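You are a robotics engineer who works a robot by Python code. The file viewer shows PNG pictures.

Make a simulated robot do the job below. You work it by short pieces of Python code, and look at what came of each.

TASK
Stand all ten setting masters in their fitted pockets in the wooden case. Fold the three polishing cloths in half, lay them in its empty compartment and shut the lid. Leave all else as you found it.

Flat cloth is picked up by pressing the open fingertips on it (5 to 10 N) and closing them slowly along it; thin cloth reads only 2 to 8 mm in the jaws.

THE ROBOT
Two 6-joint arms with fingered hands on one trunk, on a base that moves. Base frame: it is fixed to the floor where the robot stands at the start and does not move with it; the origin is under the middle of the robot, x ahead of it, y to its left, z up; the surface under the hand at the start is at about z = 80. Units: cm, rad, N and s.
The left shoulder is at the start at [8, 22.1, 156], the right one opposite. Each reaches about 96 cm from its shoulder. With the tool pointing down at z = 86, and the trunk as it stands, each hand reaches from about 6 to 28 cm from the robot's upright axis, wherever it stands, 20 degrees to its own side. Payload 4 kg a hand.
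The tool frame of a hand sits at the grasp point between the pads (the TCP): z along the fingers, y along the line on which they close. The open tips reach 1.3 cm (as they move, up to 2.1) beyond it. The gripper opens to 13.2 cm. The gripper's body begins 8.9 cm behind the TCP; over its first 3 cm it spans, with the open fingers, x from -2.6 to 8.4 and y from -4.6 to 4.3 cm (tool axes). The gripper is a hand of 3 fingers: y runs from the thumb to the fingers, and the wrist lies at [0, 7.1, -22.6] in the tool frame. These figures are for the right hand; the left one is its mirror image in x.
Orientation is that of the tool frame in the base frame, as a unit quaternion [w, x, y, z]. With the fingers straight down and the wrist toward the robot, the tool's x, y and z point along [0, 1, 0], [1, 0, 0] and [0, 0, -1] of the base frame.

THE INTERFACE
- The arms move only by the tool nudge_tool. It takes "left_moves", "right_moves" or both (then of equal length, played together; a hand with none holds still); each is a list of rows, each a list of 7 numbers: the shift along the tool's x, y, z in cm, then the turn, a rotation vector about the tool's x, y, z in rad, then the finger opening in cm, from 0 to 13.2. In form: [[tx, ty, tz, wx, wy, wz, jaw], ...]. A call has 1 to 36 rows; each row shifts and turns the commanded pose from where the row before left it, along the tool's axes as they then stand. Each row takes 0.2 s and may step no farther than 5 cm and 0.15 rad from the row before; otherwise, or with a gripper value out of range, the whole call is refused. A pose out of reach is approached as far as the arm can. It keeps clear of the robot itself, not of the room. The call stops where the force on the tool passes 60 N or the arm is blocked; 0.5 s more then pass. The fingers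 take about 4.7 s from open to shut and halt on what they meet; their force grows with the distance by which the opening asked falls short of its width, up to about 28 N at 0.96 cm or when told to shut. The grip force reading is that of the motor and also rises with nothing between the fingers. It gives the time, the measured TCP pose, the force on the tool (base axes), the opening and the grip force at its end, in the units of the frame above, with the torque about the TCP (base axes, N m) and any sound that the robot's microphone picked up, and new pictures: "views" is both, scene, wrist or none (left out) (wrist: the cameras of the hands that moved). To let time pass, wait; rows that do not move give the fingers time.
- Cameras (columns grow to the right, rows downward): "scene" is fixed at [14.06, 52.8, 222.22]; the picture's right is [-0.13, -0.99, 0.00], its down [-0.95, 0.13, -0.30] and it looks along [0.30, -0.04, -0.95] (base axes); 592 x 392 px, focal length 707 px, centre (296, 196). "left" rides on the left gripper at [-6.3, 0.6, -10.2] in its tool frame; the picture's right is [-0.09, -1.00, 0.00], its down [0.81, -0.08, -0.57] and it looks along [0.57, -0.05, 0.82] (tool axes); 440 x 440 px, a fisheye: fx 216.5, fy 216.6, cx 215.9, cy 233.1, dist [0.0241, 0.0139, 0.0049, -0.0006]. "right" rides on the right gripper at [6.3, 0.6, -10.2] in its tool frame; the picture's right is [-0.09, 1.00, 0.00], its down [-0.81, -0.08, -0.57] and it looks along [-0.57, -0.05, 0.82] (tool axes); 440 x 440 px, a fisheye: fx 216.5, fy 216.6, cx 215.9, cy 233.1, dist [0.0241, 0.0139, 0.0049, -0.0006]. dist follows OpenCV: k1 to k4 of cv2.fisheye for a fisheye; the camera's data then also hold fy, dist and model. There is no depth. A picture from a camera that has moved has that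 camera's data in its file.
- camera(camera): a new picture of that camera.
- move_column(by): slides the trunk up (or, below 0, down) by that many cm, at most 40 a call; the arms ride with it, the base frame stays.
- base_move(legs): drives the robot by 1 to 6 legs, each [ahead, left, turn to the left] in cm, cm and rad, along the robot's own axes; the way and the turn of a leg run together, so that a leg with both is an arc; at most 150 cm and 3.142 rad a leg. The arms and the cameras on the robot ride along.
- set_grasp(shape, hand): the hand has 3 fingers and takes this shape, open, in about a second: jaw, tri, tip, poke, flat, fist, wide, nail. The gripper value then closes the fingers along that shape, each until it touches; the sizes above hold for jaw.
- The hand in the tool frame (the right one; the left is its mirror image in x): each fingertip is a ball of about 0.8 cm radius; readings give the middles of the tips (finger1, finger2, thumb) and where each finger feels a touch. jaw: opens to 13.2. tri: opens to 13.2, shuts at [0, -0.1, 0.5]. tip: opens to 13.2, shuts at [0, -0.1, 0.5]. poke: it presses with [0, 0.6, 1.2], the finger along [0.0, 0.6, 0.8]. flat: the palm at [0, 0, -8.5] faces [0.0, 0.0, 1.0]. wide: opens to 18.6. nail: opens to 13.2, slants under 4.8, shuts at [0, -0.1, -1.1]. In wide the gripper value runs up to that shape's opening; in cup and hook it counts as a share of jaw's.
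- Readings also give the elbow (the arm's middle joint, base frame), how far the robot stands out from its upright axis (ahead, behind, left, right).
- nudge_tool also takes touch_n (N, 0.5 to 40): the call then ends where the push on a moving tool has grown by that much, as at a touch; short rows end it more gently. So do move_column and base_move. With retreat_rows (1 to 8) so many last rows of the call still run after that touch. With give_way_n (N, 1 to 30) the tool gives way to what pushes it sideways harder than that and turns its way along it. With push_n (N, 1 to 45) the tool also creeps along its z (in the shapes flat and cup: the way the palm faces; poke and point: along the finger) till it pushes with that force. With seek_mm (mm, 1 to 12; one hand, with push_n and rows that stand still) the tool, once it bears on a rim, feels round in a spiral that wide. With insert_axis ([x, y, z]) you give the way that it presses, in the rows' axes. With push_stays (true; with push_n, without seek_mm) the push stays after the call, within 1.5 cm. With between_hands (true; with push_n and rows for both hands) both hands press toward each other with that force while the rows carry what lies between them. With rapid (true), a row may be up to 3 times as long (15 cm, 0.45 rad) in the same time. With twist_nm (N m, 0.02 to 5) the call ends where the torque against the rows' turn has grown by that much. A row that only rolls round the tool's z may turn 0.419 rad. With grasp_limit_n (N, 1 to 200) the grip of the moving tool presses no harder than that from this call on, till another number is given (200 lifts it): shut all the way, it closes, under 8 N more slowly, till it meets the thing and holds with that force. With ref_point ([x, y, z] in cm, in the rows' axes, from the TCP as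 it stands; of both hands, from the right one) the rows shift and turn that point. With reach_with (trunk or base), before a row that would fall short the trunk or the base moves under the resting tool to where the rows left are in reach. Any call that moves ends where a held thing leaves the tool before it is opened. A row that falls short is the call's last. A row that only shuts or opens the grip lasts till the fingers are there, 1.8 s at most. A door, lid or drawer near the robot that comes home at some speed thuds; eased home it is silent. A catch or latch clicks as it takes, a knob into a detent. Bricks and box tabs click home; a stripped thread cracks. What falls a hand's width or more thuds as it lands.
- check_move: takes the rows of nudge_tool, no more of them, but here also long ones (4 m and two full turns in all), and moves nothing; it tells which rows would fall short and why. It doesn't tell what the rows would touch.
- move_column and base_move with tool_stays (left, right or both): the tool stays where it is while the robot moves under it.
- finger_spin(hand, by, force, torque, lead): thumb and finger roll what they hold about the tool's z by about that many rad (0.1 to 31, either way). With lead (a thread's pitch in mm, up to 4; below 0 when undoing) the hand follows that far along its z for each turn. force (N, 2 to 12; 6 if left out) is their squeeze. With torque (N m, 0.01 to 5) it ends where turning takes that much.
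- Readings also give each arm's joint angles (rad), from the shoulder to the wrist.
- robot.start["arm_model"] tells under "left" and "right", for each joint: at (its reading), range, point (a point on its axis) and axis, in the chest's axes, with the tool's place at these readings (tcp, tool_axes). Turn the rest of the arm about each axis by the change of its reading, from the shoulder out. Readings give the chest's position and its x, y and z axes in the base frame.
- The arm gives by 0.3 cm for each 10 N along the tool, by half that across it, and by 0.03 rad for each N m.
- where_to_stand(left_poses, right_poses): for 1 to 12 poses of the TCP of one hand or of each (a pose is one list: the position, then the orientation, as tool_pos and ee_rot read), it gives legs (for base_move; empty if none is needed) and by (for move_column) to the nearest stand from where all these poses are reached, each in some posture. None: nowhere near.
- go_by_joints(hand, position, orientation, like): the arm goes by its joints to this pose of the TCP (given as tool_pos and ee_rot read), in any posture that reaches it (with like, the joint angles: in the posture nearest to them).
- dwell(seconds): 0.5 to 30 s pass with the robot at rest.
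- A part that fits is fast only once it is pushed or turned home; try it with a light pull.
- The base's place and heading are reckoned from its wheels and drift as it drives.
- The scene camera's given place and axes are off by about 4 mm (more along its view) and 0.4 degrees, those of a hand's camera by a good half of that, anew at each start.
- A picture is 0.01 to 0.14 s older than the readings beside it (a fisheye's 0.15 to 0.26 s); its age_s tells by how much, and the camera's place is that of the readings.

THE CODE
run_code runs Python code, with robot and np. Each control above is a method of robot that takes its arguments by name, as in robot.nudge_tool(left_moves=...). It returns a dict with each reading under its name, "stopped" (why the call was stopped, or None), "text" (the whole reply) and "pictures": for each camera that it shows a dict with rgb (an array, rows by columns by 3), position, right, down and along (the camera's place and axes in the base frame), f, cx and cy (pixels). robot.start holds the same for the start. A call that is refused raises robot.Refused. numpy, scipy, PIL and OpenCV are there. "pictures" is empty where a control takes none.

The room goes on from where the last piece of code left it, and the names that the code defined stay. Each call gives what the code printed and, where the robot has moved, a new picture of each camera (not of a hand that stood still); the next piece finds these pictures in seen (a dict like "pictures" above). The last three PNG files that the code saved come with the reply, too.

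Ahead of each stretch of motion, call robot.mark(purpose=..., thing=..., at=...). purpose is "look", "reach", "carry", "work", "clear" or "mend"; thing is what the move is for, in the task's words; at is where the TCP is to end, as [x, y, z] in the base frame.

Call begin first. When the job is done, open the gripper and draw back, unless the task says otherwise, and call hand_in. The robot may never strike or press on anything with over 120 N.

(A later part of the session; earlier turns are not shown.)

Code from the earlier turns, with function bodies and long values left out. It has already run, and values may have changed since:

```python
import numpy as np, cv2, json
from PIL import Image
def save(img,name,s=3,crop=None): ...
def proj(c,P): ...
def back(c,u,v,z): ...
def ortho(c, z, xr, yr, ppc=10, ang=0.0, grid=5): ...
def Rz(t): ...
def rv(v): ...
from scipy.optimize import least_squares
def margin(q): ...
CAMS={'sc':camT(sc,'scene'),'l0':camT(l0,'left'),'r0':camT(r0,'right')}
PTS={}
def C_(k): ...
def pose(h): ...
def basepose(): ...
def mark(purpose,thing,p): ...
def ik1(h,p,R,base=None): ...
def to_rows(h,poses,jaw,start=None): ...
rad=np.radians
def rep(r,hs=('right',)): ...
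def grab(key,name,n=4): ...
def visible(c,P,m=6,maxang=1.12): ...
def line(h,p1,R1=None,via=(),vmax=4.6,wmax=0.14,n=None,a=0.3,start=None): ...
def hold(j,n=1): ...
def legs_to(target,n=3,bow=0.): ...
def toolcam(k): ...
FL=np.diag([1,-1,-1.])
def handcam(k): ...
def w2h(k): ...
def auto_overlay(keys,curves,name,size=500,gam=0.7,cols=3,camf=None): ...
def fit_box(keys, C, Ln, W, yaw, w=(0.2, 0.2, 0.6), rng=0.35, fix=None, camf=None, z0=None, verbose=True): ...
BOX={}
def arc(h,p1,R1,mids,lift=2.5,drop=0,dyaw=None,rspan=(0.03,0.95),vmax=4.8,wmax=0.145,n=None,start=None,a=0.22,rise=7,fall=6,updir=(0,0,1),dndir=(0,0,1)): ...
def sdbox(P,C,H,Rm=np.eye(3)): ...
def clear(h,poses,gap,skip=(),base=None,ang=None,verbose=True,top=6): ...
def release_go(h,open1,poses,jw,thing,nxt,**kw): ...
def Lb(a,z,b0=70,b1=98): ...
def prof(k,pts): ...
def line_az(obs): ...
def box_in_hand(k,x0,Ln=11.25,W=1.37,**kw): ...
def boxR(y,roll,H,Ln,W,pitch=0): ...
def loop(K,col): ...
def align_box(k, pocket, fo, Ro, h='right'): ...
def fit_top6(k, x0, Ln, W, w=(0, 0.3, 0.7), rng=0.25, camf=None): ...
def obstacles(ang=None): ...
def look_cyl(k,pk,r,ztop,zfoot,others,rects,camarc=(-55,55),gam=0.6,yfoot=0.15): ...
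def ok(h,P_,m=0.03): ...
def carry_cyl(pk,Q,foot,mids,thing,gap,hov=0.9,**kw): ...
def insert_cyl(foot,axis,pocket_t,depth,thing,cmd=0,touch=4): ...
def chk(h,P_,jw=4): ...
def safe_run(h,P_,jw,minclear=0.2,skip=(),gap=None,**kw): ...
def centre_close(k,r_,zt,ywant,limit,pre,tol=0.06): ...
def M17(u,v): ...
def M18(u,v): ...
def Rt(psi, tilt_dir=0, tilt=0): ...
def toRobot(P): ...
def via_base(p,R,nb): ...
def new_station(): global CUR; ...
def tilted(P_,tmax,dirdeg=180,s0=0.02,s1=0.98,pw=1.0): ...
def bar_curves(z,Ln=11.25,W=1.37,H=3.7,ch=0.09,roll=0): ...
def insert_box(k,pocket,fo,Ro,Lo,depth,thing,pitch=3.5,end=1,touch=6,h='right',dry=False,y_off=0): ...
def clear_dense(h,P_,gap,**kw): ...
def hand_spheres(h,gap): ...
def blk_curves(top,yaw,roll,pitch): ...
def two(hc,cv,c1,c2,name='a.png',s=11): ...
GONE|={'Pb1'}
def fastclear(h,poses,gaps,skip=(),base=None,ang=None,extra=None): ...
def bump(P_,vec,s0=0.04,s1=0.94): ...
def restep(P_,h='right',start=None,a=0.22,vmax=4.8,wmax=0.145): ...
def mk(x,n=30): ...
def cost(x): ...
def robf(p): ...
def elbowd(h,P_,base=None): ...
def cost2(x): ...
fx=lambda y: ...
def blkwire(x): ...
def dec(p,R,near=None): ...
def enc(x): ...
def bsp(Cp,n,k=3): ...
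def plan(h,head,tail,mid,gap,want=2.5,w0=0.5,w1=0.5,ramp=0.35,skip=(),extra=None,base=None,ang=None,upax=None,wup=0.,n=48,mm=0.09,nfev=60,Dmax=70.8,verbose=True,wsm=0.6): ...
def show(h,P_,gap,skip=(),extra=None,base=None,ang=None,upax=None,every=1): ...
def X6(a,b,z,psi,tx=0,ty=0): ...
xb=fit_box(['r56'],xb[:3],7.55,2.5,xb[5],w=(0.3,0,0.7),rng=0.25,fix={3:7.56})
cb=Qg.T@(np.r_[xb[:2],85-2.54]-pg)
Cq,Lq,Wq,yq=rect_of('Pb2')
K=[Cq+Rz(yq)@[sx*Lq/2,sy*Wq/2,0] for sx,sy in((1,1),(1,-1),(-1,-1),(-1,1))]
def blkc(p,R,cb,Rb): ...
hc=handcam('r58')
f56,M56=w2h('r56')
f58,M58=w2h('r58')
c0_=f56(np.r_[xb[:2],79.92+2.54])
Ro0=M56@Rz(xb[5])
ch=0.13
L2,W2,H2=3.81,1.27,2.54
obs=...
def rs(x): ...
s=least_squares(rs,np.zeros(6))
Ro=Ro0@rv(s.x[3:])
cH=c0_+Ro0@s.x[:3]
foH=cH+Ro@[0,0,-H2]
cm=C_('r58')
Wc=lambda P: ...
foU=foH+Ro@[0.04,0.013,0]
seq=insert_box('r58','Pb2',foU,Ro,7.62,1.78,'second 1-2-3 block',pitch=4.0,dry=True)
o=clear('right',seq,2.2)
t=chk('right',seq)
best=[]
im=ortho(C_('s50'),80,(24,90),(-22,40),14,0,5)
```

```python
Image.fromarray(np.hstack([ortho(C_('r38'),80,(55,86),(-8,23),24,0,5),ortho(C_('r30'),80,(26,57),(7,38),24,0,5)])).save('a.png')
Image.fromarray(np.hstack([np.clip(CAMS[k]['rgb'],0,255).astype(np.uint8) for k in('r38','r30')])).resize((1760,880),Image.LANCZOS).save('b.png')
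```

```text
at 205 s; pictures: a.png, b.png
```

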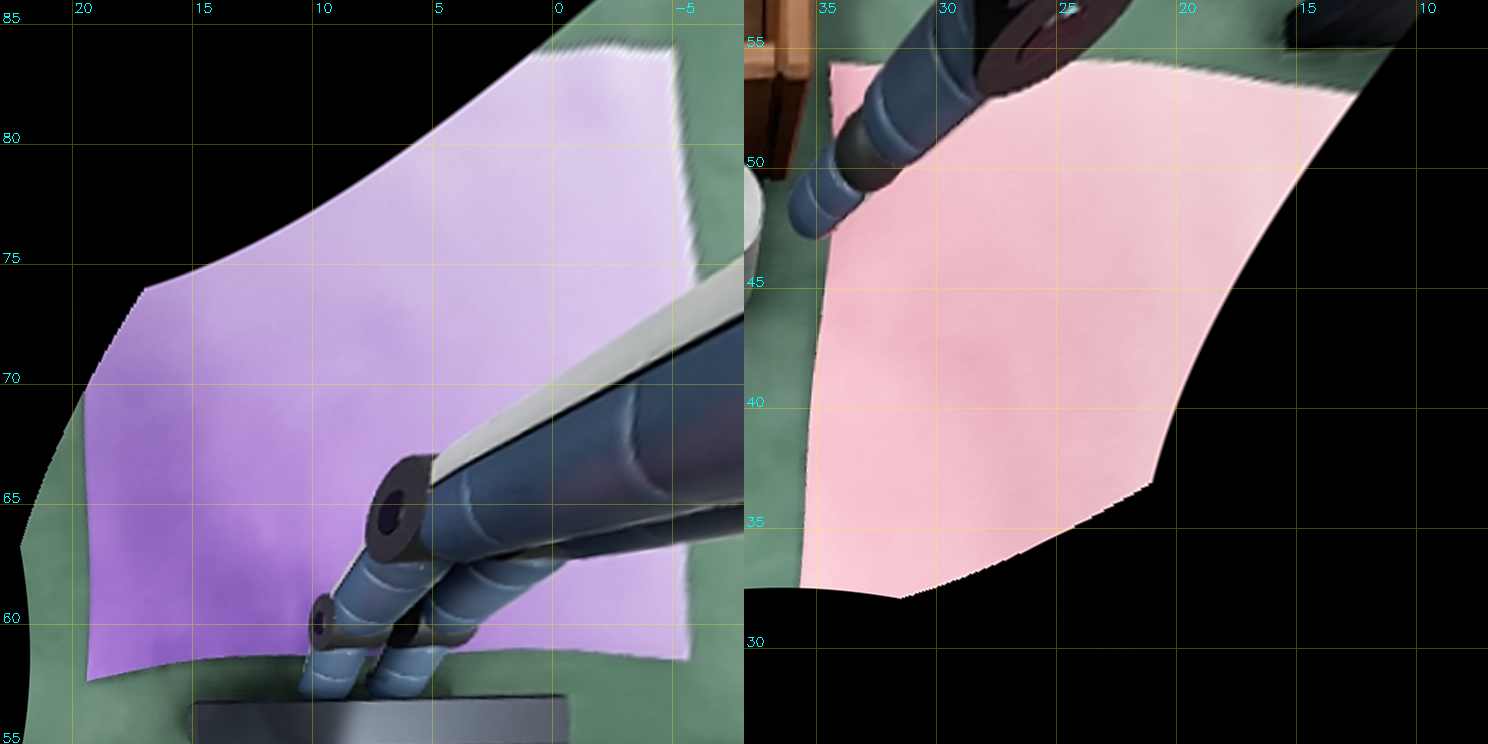

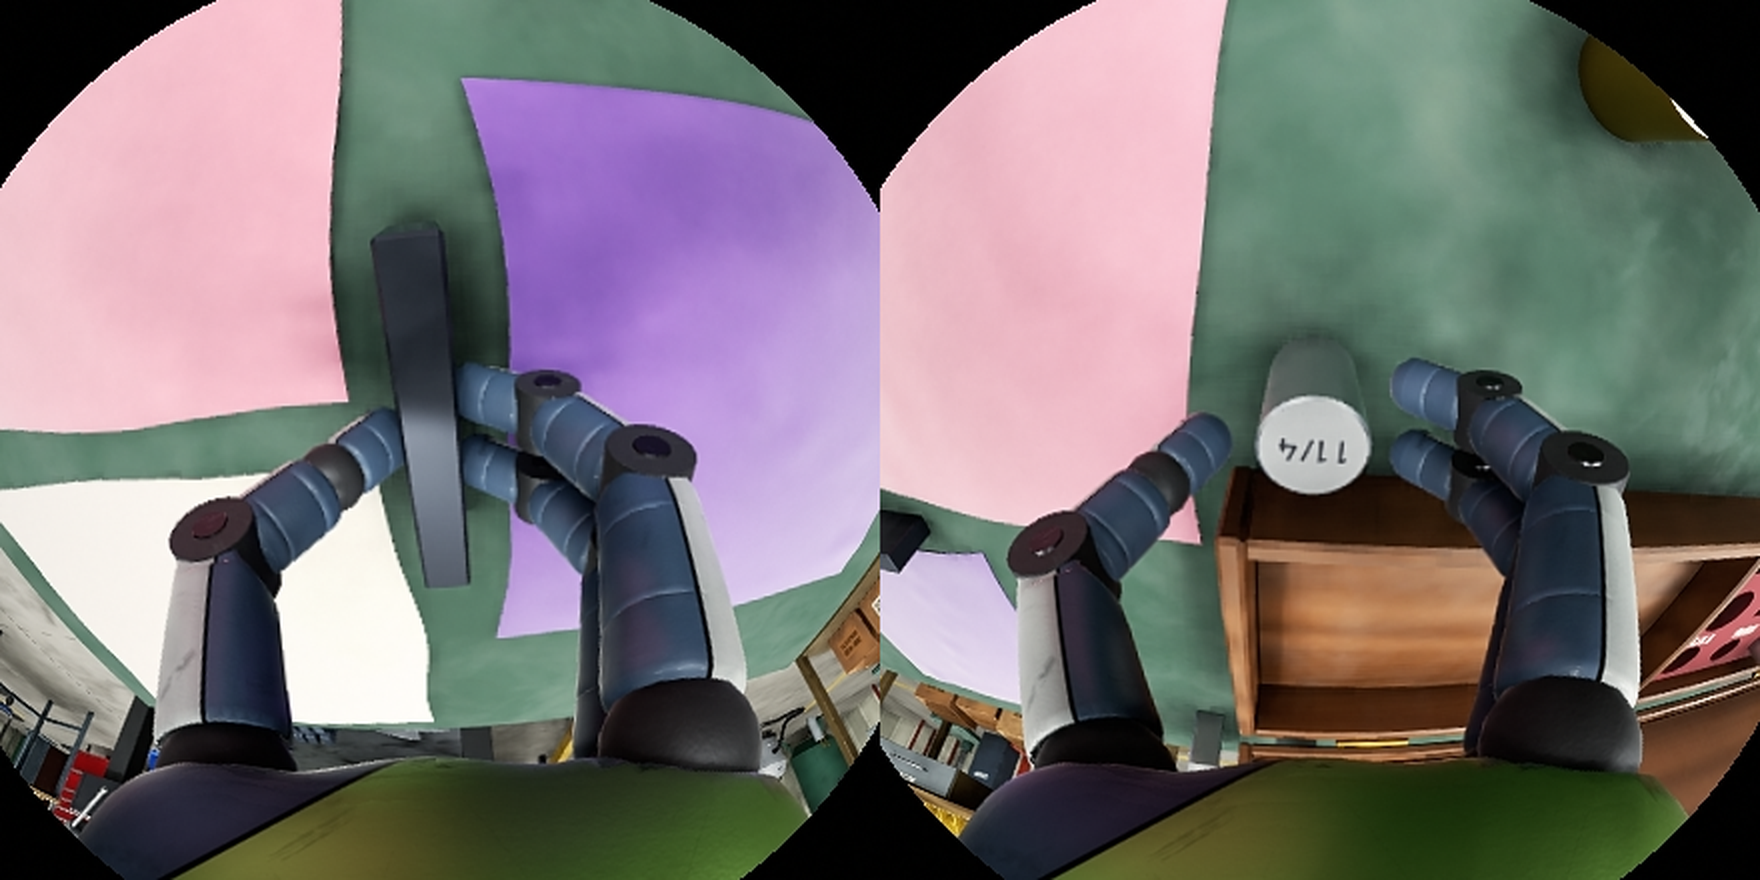

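```python
grab('l10','left')
Image.fromarray(np.hstack([np.clip(CAMS[k]['rgb'],0,255).astype(np.uint8) for k in('l10','r59')])).resize((1760,880),Image.LANCZOS).save('a.png')
Image.fromarray(np.hstack([np.clip(CAMS[k]['rgb'],0,255).astype(np.uint8) for k in('l0','r0')])).resize((1760,880),Image.LANCZOS).save('b.png')
print({k:(C_(k)['position'].round(0).tolist()) for k in CAMS if k[0] in 'lr' and C_(k)['position'][0]<40})
```

```text
{'l6': [1.0, 115.0, 118.0], 'r30': [39.0, 39.0, 95.0], 'r30b': [39.0, 39.0, 95.0], 'r32': [30.0, 43.0, 98.0], 'r33': [30.0, 44.0, 94.0], 'l10': [9.0, 115.0, 130.0]}
at 205 s; pictures: a.png, b.png
```

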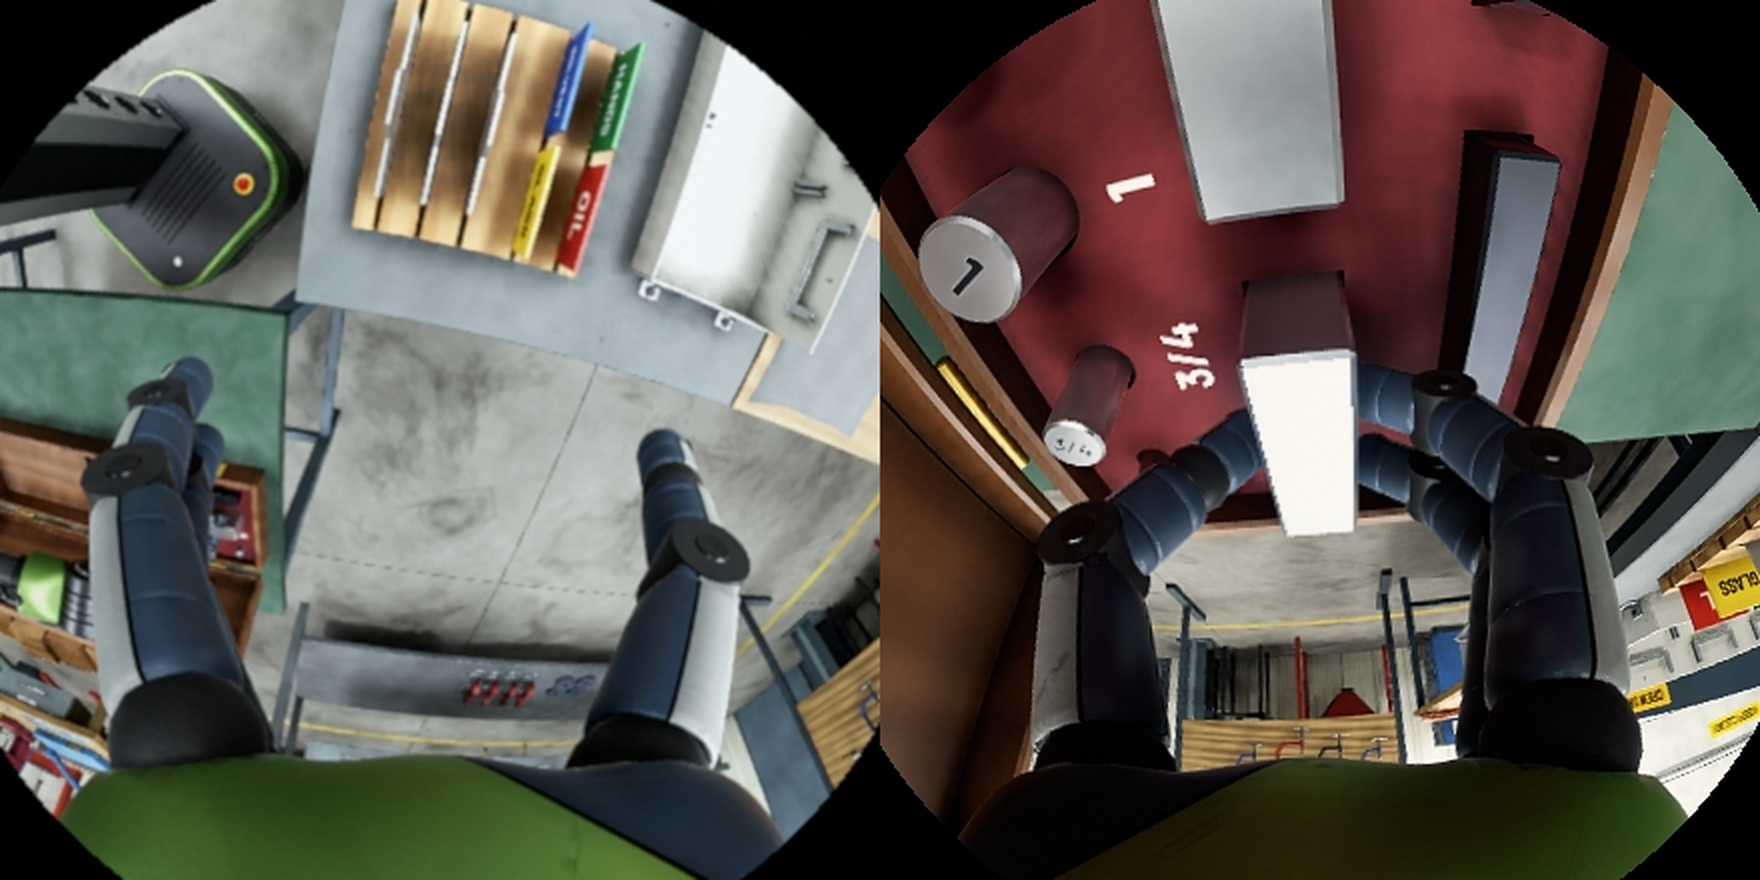

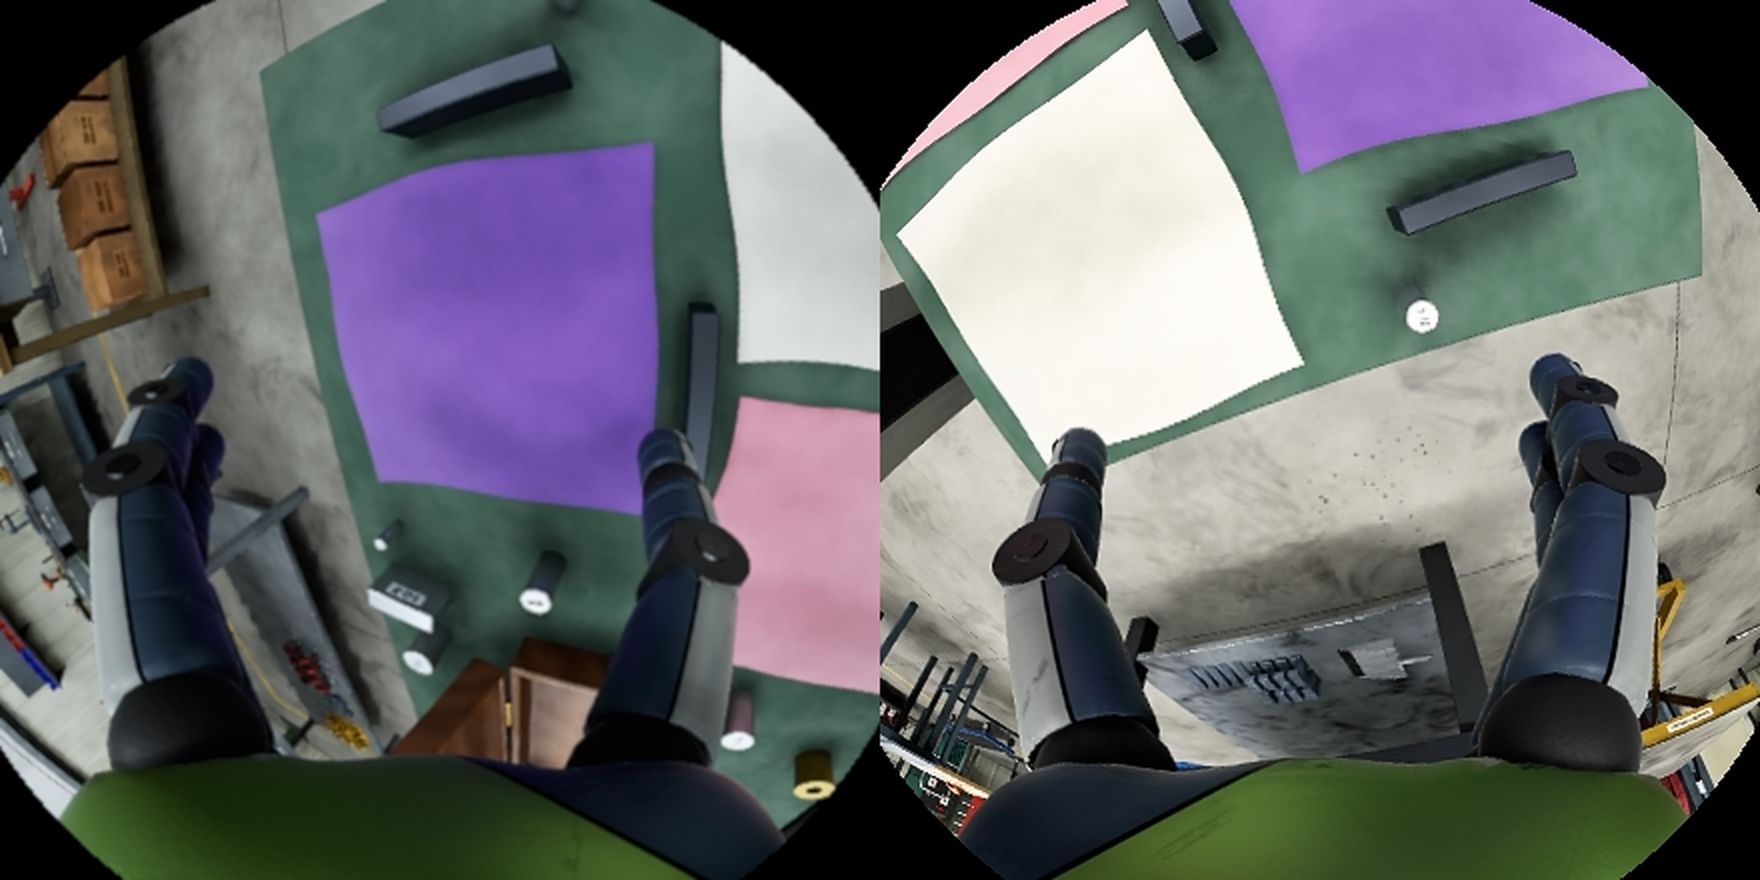

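```python
cl=C_('l10')
for u,v in ((27,117),(0,124),(8,124),(13,143)): print([back(cl,u,v,z)[:2].round(0) for z in(0,4,8)])
Image.fromarray(np.hstack([ortho(cl,4,(-30,70),(-50,120),5,0,10),ortho(cl,24,(-30,70),(-50,120),5,0,10)])).save('a.png')
save(CAMS['l10']['rgb'],'b.png',7,(0,20,170,170))
```

```text
[array([ 30., -16.]), array([ 29., -12.]), array([29., -8.])]
[array([ 35., -47.]), array([ 34., -42.]), array([ 33., -37.])]
[array([ 35., -37.]), array([ 34., -32.]), array([ 33., -28.])]
[array([ 50., -34.]), array([ 48., -29.]), array([ 47., -25.])]
at 205 s; pictures: a.png, b.png
```

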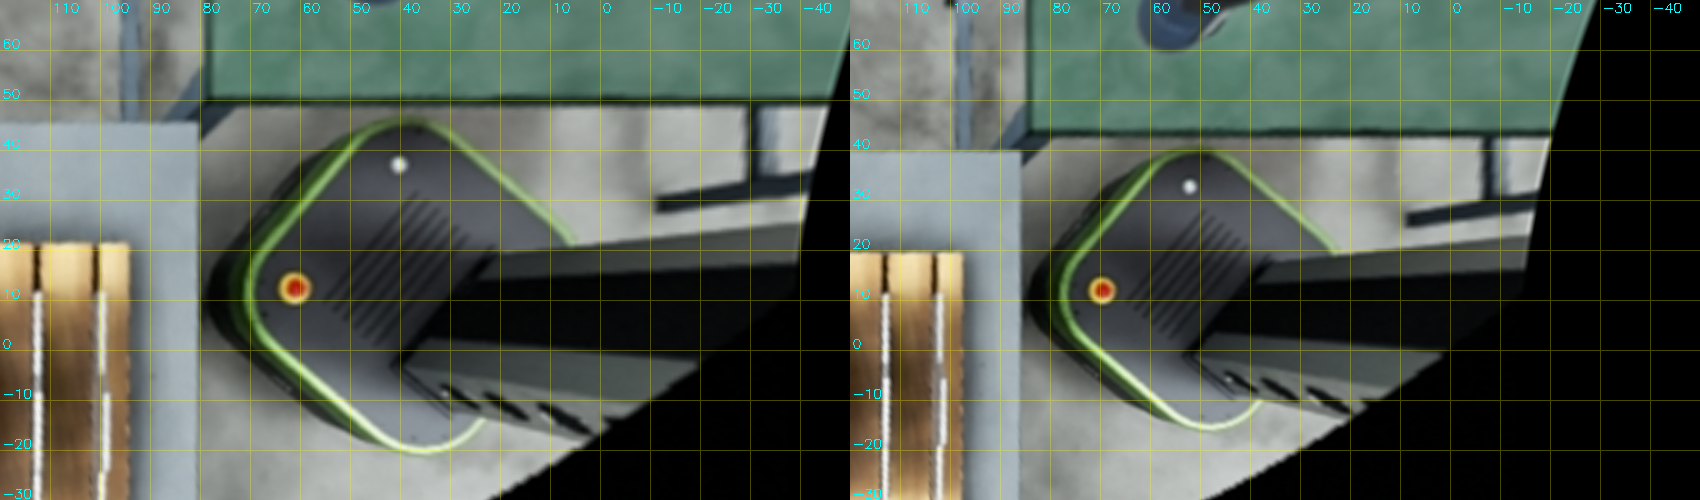

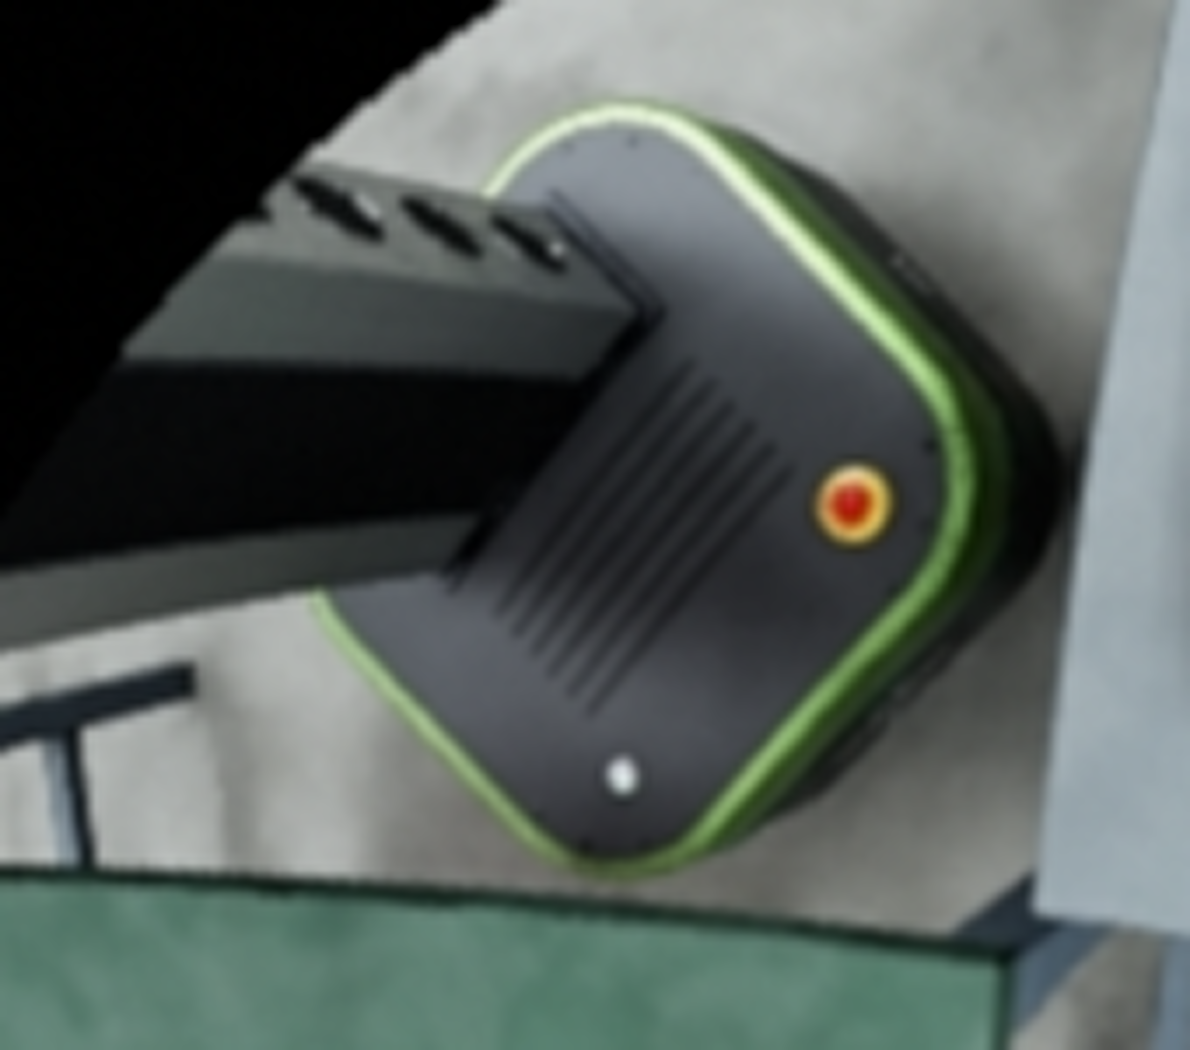

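```python
def pair(cen,yaw,z,half=9.3,tilt=0,dl=0,dr=0):
    v=np.array([-np.sin(rad(yaw)),np.cos(rad(yaw)),0]); C=np.r_[cen[:2],z]
    return (C+half*v,Rt(180+yaw+dl,180+yaw,tilt)),(C-half*v,Rt(180+yaw+dr,180+yaw,tilt))
def info(h,x,b):
    s=ik1(h,x[0],x[1],b)
    return 'NOIK' if s is None else '%s m %.2f D %.1f e %.0f'%(np.delete(s[0],2).round(1),margin(s[0]),s[3],elbowd(h,[x],b)[0])
for nm,cen,yaw,z,tilt,bs in (('pink',(41.4,22.9),-3,81.3,0,[(2,23),(2,27),(2,30),(-2,27)]),('pinkhi',(41.4,22.9),-3,99,0,[(2,23),(2,27)]),
     ('white',(41.2,-5.2),0,81.3,0,[(-2,-5),(-2,0),(-2,3)]),('purple',(71,7.2),1,81.3,0,[(17,16),(13,15),(17,13)]),
     ('touch',(65.5,52),0,92,20,[(2,52),(2,47),(2,44),(8,47)]),('rel',(55,52),0,85,20,[(2,52),(2,47),(2,44),(8,47)])):
    for b_ in bs:
        b=(b_[0],b_[1],0.,155.97); L_,R_=pair(cen,yaw,z,tilt=tilt); print(nm,b_,'L',info('left',L_,b),'| R',info('right',R_,b))
```

```text
pink (2, 23) L [-0.5 -0.2  1.4 -0.5 -0.6 -2.4] m 0.56 D 59.0 e 27 | R [-0.5 -0.2  1.4 -0.6 -0.7 -2.3] m 0.75 D 58.8 e 27
pink (2, 27) L [-0.6 -0.1  1.4 -0.5 -0.7 -2.3] m 0.72 D 60.0 e 27 | R [-0.4 -0.3  1.5 -0.5 -0.6 -2.4] m 0.57 D 58.0 e 26
pink (2, 30) L [-0.7 -0.1  1.3 -0.6 -0.7 -2.2] m 0.82 D 60.9 e 27 | R [-0.2 -0.3  1.5 -0.4 -0.6 -2.6] m 0.40 D 57.6 e 26
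pink (-2, 27) L [-0.5 -0.1  1.3 -0.5 -0.7 -2.4] m 0.63 D 61.8 e 28 | R [-0.3 -0.2  1.4 -0.4 -0.6 -2.5] m 0.49 D 59.7 e 27
pinkhi (2, 23) L [-0.5 -0.3  2.  -0.3 -1.1 -2.7] m 0.32 D 44.2 e 27 | R [-0.5 -0.3  2.  -0.4 -1.2 -2.5] m 0.46 D 43.8 e 27
pinkhi (2, 27) L [-0.6 -0.2  2.  -0.4 -1.2 -2.6] m 0.44 D 45.5 e 28 | R [-0.4 -0.3  2.1 -0.3 -1.1 -2.7] m 0.32 D 42.8 e 26
white (-2, -5) L [-0.4 -0.1  1.4 -0.5 -0.6 -2.4] m 0.58 D 60.6 e 27 | R [-0.4 -0.1  1.4 -0.5 -0.6 -2.4] m 0.56 D 60.5 e 27
white (-2, 0) L [-0.6 -0.   1.3 -0.6 -0.7 -2.2] m 0.76 D 61.9 e 28 | R [-0.3 -0.2  1.4 -0.3 -0.6 -2.7] m 0.32 D 59.7 e 27
white (-2, 3) L [-0.6 -0.   1.2 -0.6 -0.7 -2.2] m 0.85 D 62.8 e 28 | R [-0.2 -0.2  1.4 -0.2 -0.6 -2.8] m 0.15 D 59.4 e 26
purple (17, 16) L [-0.5  0.3  0.9 -0.6 -0.6 -2.2] m 0.80 D 68.4 e 33 | R [-0.1  0.1  1.1 -0.1 -0.5 -3. ] m 0.01 D 65.2 e 32
purple (13, 15) L [-0.5  0.4  0.6 -0.6 -0.5 -2.2] m 0.60 D 70.5 e 36 | R [-0.1  0.3  0.9 -0.1 -0.5 -2.9] m 0.05 D 67.8 e 36
purple (17, 13) L [-0.5  0.2  0.9 -0.5 -0.6 -2.3] m 0.69 D 67.6 e 32 | R [-0.2  0.1  1.1 -0.2 -0.5 -2.8] m 0.15 D 65.5 e 32
touch (2, 52) L [-0.3  0.2  1.3 -0.6 -0.5 -2.4] m 0.57 D 62.4 e 32 | R [-0.3  0.2  1.3 -0.6 -0.5 -2.4] m 0.57 D 62.4 e 32
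touch (2, 47) L [-0.2  0.1  1.3 -0.4 -0.4 -2.7] m 0.33 D 61.6 e 32 | R [-0.4  0.2  1.2 -0.8 -0.5 -2.2] m 0.77 D 63.6 e 32
touch (2, 44) L [-0.1  0.1  1.3 -0.3 -0.4 -2.8] m 0.16 D 61.3 e 32 | R [-0.5  0.3  1.1 -0.8 -0.6 -2.1] m 0.87 D 64.5 e 32
touch (8, 47) L [-0.2 -0.   1.5 -0.4 -0.5 -2.6] m 0.37 D 57.7 e 28 | R [-0.5  0.1  1.4 -0.8 -0.6 -2.2] m 0.79 D 59.9 e 29
rel (2, 52) L [-0.4 -0.1  1.3 -1.  -0.4 -2. ] m 1.03 D 61.8 e 28 | R [-0.4 -0.1  1.3 -1.  -0.4 -2. ] m 1.03 D 61.8 e 28
rel (2, 47) L [-0.2 -0.1  1.3 -0.8 -0.3 -2.2] m 0.78 D 61.0 e 27 | R [-0.5  0.   1.2 -1.1 -0.5 -1.8] m 1.16 D 63.0 e 28
rel (2, 44) L [-0.2 -0.1  1.4 -0.6 -0.2 -2.5] m 0.52 D 60.7 e 27 | R [-0.6  0.1  1.2 -1.1 -0.6 -1.8] m 1.14 D 64.0 e 28
rel (8, 47) L [-0.3 -0.2  1.5 -0.9 -0.3 -2.1] m 0.91 D 58.2 e 26 | R [-0.6 -0.1  1.4 -1.1 -0.6 -1.8] m 1.03 D 60.4 e 27
at 205 s; pictures: none, as the robot has not moved
```

```python
def rows2(PL,PR,jl,jr): return dict(left_moves=to_rows('left',PL,jl),right_moves=to_rows('right',PR,jr))
def chk2(PL,PR,j=4): return ' / '.join(l for l in robot.check_move(**rows2(PL,PR,j,j))['text'].split('\n') if l.strip())
def run2(PL,PR,jl,jr,extra=(),**kw):
    d=rows2(PL,PR,jl,jr); kw.setdefault('views','none')
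    for k in d: d[k]=d[k]+[list(x) for x in extra]
    return rep(robot.nudge_tool(**d,**kw),('left','right'))
NB=(2.,27.,0.,155.97)
Lh,Rh=pair((41.4,22.9),-3,92)
Lv=via_base(*Lh,NB); Rv=via_base(*Rh,NB); print(Lv[0],Rv[0])
p,R=pose('right')
PR=arc('right',Rv[0],Rv[1],[(56,88,93)],lift=3.0,rise=3,fall=0.5,rspan=(0.15,0.98),n=15,a=0.3,start=(p-[0,0,.2],R))
PL=line('left',*Lv,n=15,a=0.35)
show('right',PR,3.1,every=2); show('left',PL,6,every=2); print(chk2(PL,PR))
```

```text
[34.0391452 84.2887341 92.       ] [47.62090113 71.58063016 92.        ]
0 [58.2 90.9 86.3] psi 180 lean (1,-18) d 0.2 m 1.02 D 65.8 e 33.7 
2 [58.1 90.7 89.6] psi 180 lean (1,-18) d 2.1 m 1.04 D 63.3 e 32.8 
4 [55.6 86.6 91.8] psi 186 lean (2,-16) d 4.3 m 0.98 D 58.5 e 29.8 
6 [53.6 83.  92.2] psi 196 lean (2,-12) d 4.9 m 0.97 D 55.5 e 28.1 
8 [51.9 79.8 92.4] psi 206 lean (2,-8) d 5.7 m 0.79 D 53.2 e 27.1 
10 [50.1 76.4 92.4] psi 217 lean (1,-4) d 6.2 m 0.58 D 51.1 e 26.5 
12 [48.6 73.4 92.3] psi 224 lean (0,-1) d 6.3 m 0.44 D 49.4 e 26.3 
14 [47.6 71.6 92. ] psi 227 lean (-0,0) d 6.0 m 0.40 D 48.6 e 26.4 
0 [ 16.2 115.6 119.4] psi 276 lean (-0,-0) d 38.8 m 0.22 D 43.4 e 39.3 
2 [ 17.8 112.7 116.9] psi 271 lean (-0,-0) d 37.4 m 0.22 D 42.2 e 36.1 
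4 [ 20.6 107.9 112.7] psi 264 lean (-0,0) d 32.0 m 0.23 D 41.2 e 31.3 
6 [ 24.  101.8 107.3] psi 254 lean (-0,0) d 26.2 m 0.27 D 41.5 e 27.3 
8 [ 27.5  95.7 102. ] psi 245 lean (-0,0) d 20.8 m 0.34 D 43.6 e 26.1 
10 [30.8 90.  97. ] psi 236 lean (-0,0) d 15.8 m 0.43 D 46.8 e 26.6 
12 [33.  86.2 93.7] psi 230 lean (-0,0) d 12.4 m 0.49 D 49.5 e 27.3 
14 [34.  84.3 92. ] psi 227 lean (-0,0) d 10.8 m 0.52 D 51.0 e 27.5 
every row is in reach / left fingertips at the last pose, as now bent (base frame): [[6.4, 83.7, 91.5], [8.6, 82.6, 91.5], [14.6, 96.2, 91.6]] / right fingertips at the last pose, as now bent (base frame): [[27.7, 78.6, 91.5], [25.6, 79.7, 91.5], [28.4, 82.3, 91.6]]
at 205 s; pictures: scene
```

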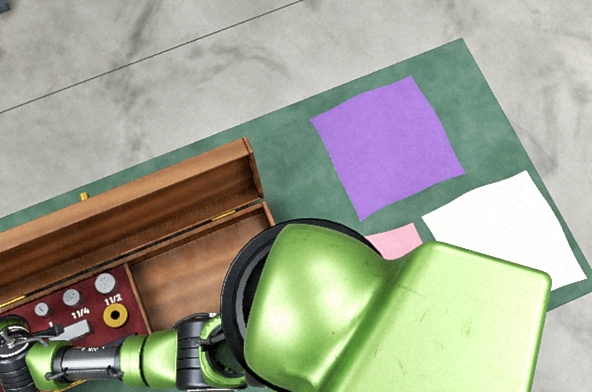

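```python
p,R=pose('right'); dz=R.T@[0,0,-0.2]
mark('carry','second 1-2-3 block',p-[0,0,.2])
rep(robot.nudge_tool(right_moves=[[*map(float,dz),0,0,0,0]],views='none'))
mark('clear','second 1-2-3 block',p-[0,0,.2])
rep(robot.nudge_tool(right_moves=hold(3.1,1),views='none'))
PR=arc('right',Rv[0],Rv[1],[(56,88,93)],lift=3.0,rise=3,fall=0.5,rspan=(0.15,0.98),n=15,a=0.3)
mark('reach','pink polishing cloth',Rh[0])
run2(PL,PR,5.0,np.r_[[3.1]*3,[5.0]*12])
grab('s51','scene'); grab('r60','right'); grab('l11','left')
save(np.hstack([CAMS['l11']['rgb'],CAMS['r60']['rgb']]),'a.png',2)
b0=np.array(basepose())
for t in np.linspace(0,1,6):
    b=b0+(np.array(NB)-b0)*t
    o=[]
    for h in('left','right'):
        p,R=pose(h); Q=Rz(b[2]-b0[2]); x=(Q@(p-[b0[0],b0[1],0])+[b[0],b[1],0],Q@R); o.append((x[0].round(0),fastclear(h,[x],5,base=tuple(b))[0].round(1)))
    print(o)
```

```text
t 205.9 stopped: None
 right p [58.29 90.84 85.52] yaw 180.2 z-axis [-0.016  0.305 -0.952] F [ 0.4 -0.2 -7.7] T [-0.02  0.05  0.06] gap 2.12 grip 25.9 
 right_fingertips: [[1.31, 1.62, 0.5], [-1.26, 1.79, 0.42], [-0.03, -1.83, 0.37]] | right_touch: [[1.23, 1.18, 0.46], [-1.2, 1.27, 0.44], [0.09, -1.31, 0.47]] | right joints allow a turn about the tool's z of: [1.92, -0.698] | base [ 12.317  50.436   0.871 155.97 ]
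t 207.2 stopped: None
 right p [58.26 90.89 85.55] yaw 180.2 z-axis [-0.016  0.307 -0.951] F [ 0.5 -0.1 -0.3] T [0.02 0.06 0.07] gap 3.05 grip 0.0 
 left_mean force: [-1.05, 0.63, -0.37] | right_mean force: [0.43, -0.29, -2.51] | right_fingertips: [[1.26, 2.35, 0.46], [-1.22, 2.29, 0.47], [0.06, -2.54, 0.37]] | right joints allow a turn about the tool's z of: [1.92, -0.698] | base [ 12.317  50.436   0.871 155.97 ]
t 211.4 stopped: None
 left p [33.95 84.41 91.98] yaw 227.1 z-axis [-0.004  0.005 -1.   ] F [-0.1  0.4 -0.1] T [-0.07 -0.    0.02] gap 5.0 grip 0.0
 right p [47.61 71.52 92.05] yaw 226.7 z-axis [-0.    -0.004 -1.   ] F [0.8 0.2 0.2] T [-0.03  0.12  0.  ] gap 4.95 grip 0.1 
 left_fingertips: [[-1.22, 3.33, 0.47], [1.2, 3.33, 0.5], [-0.01, -3.43, 0.37]] | right_fingertips: [[1.23, 3.34, 0.57], [-1.12, 3.23, 0.56], [0.02, -3.35, 0.36]] | left joints allow a turn about the tool's z of: [0.349, -1.745] | right joints allow a turn about the tool's z of: [1.745, -0.175] | base [ 12.317  50.436   0.871 155.97 ]
[(array([34., 84., 92.]), array([10.8])), (array([48., 72., 92.]), array([6.]))]
[(array([37., 75., 92.]), array([10.8])), (array([49., 60., 92.]), array([6.1]))]
[(array([40., 66., 92.]), array([8.5])), (array([49., 49., 92.]), array([6.1]))]
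[(array([42., 55., 92.]), array([7.3])), (array([47., 37., 92.]), array([6.]))]
[(array([42., 44., 92.]), array([6.9])), (array([45., 25., 92.]), array([10.8]))]
[(array([42., 32., 92.]), array([8.2])), (array([41., 14., 92.]), array([10.8]))]
at 211 s; pictures: scene, right, left, a.png
```

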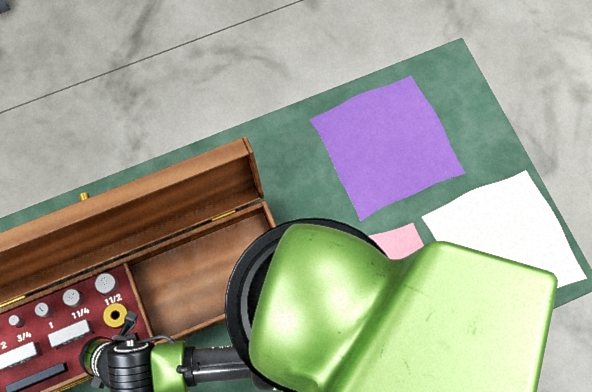

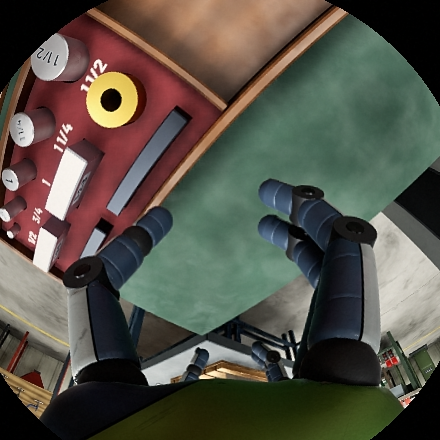

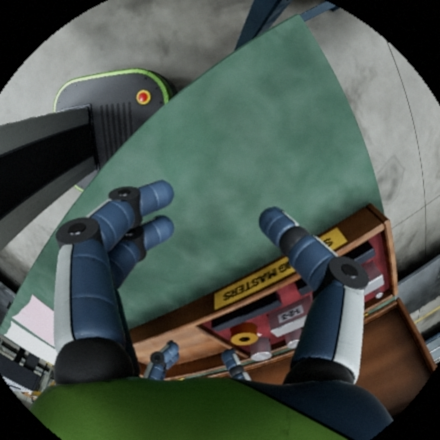

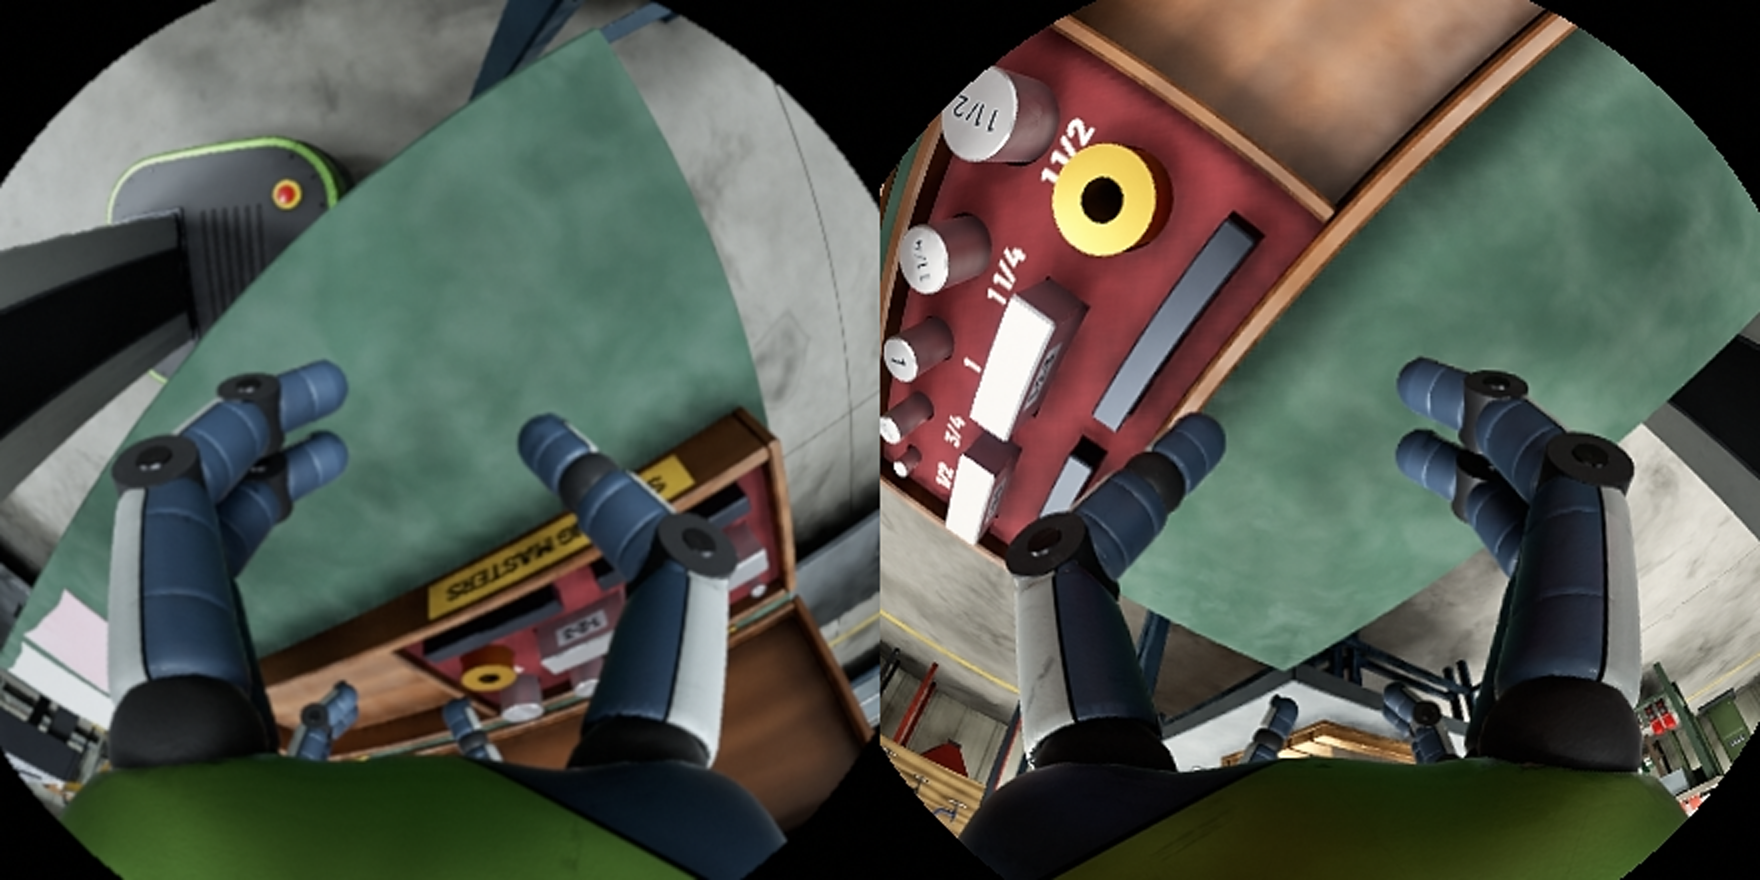

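```python
lg=legs_to(NB[:3],n=1); print(lg)
mark('reach','pink polishing cloth',Rh[0])
r=rep(robot.base_move(legs=lg),('left','right')); new_station()
grab('s52','scene'); grab('r61','right'); grab('l12','left')
save(np.hstack([CAMS['l12']['rgb'],CAMS['r61']['rgb']]),'a.png',2)
print([k for k in PTS if k not in GONE])
```

```text
[[-19.86249255653038, -17.442479862948176, -0.8709773355284548]]
t 214.2 stopped: None
 left p [42.14 33.56 91.93] yaw 178.1 z-axis [-0.002  0.003 -1.   ] F [ 0.3  0.2 -0.4] T [-0.04  0.03  0.03] gap 5.0 grip 0.1
 right p [41.44 14.85 91.98] yaw 177.8 z-axis [-0.005 -0.004 -1.   ] F [ 0.2 -0.3  0.4] T [0.02 0.04 0.  ] gap 4.95 grip 0.1 
 left_fingertips: [[-1.22, 3.33, 0.47], [1.2, 3.33, 0.5], [-0.01, -3.43, 0.37]] | right_fingertips: [[1.23, 3.34, 0.57], [-1.12, 3.23, 0.56], [0.02, -3.35, 0.36]] | base [2.2380e+00 2.7730e+01 2.0000e-02 1.5597e+02]
['c112', 'piFL', 'piFR', 'piNL', 'puFL', 'puFR', 'puNL', 'puNR', 'tabFR', 'whFL', 'whFR', 'whNL', 'whNR', 'P112', 'Pb1_0', 'Pb1_1', 'Pb1_2', 'Pb1_3', 'Pb2_2', 'Pb2_3', 'Pp1_0', 'Pp1_1', 'Pp1_2', 'Pp1_3', 'Pp2_2', 'Pp2_3', 'Pb2_0', 'Pb2_1', 'Pp2_0', 'Pp2_1']
at 214 s; pictures: scene, right, left, a.png
```

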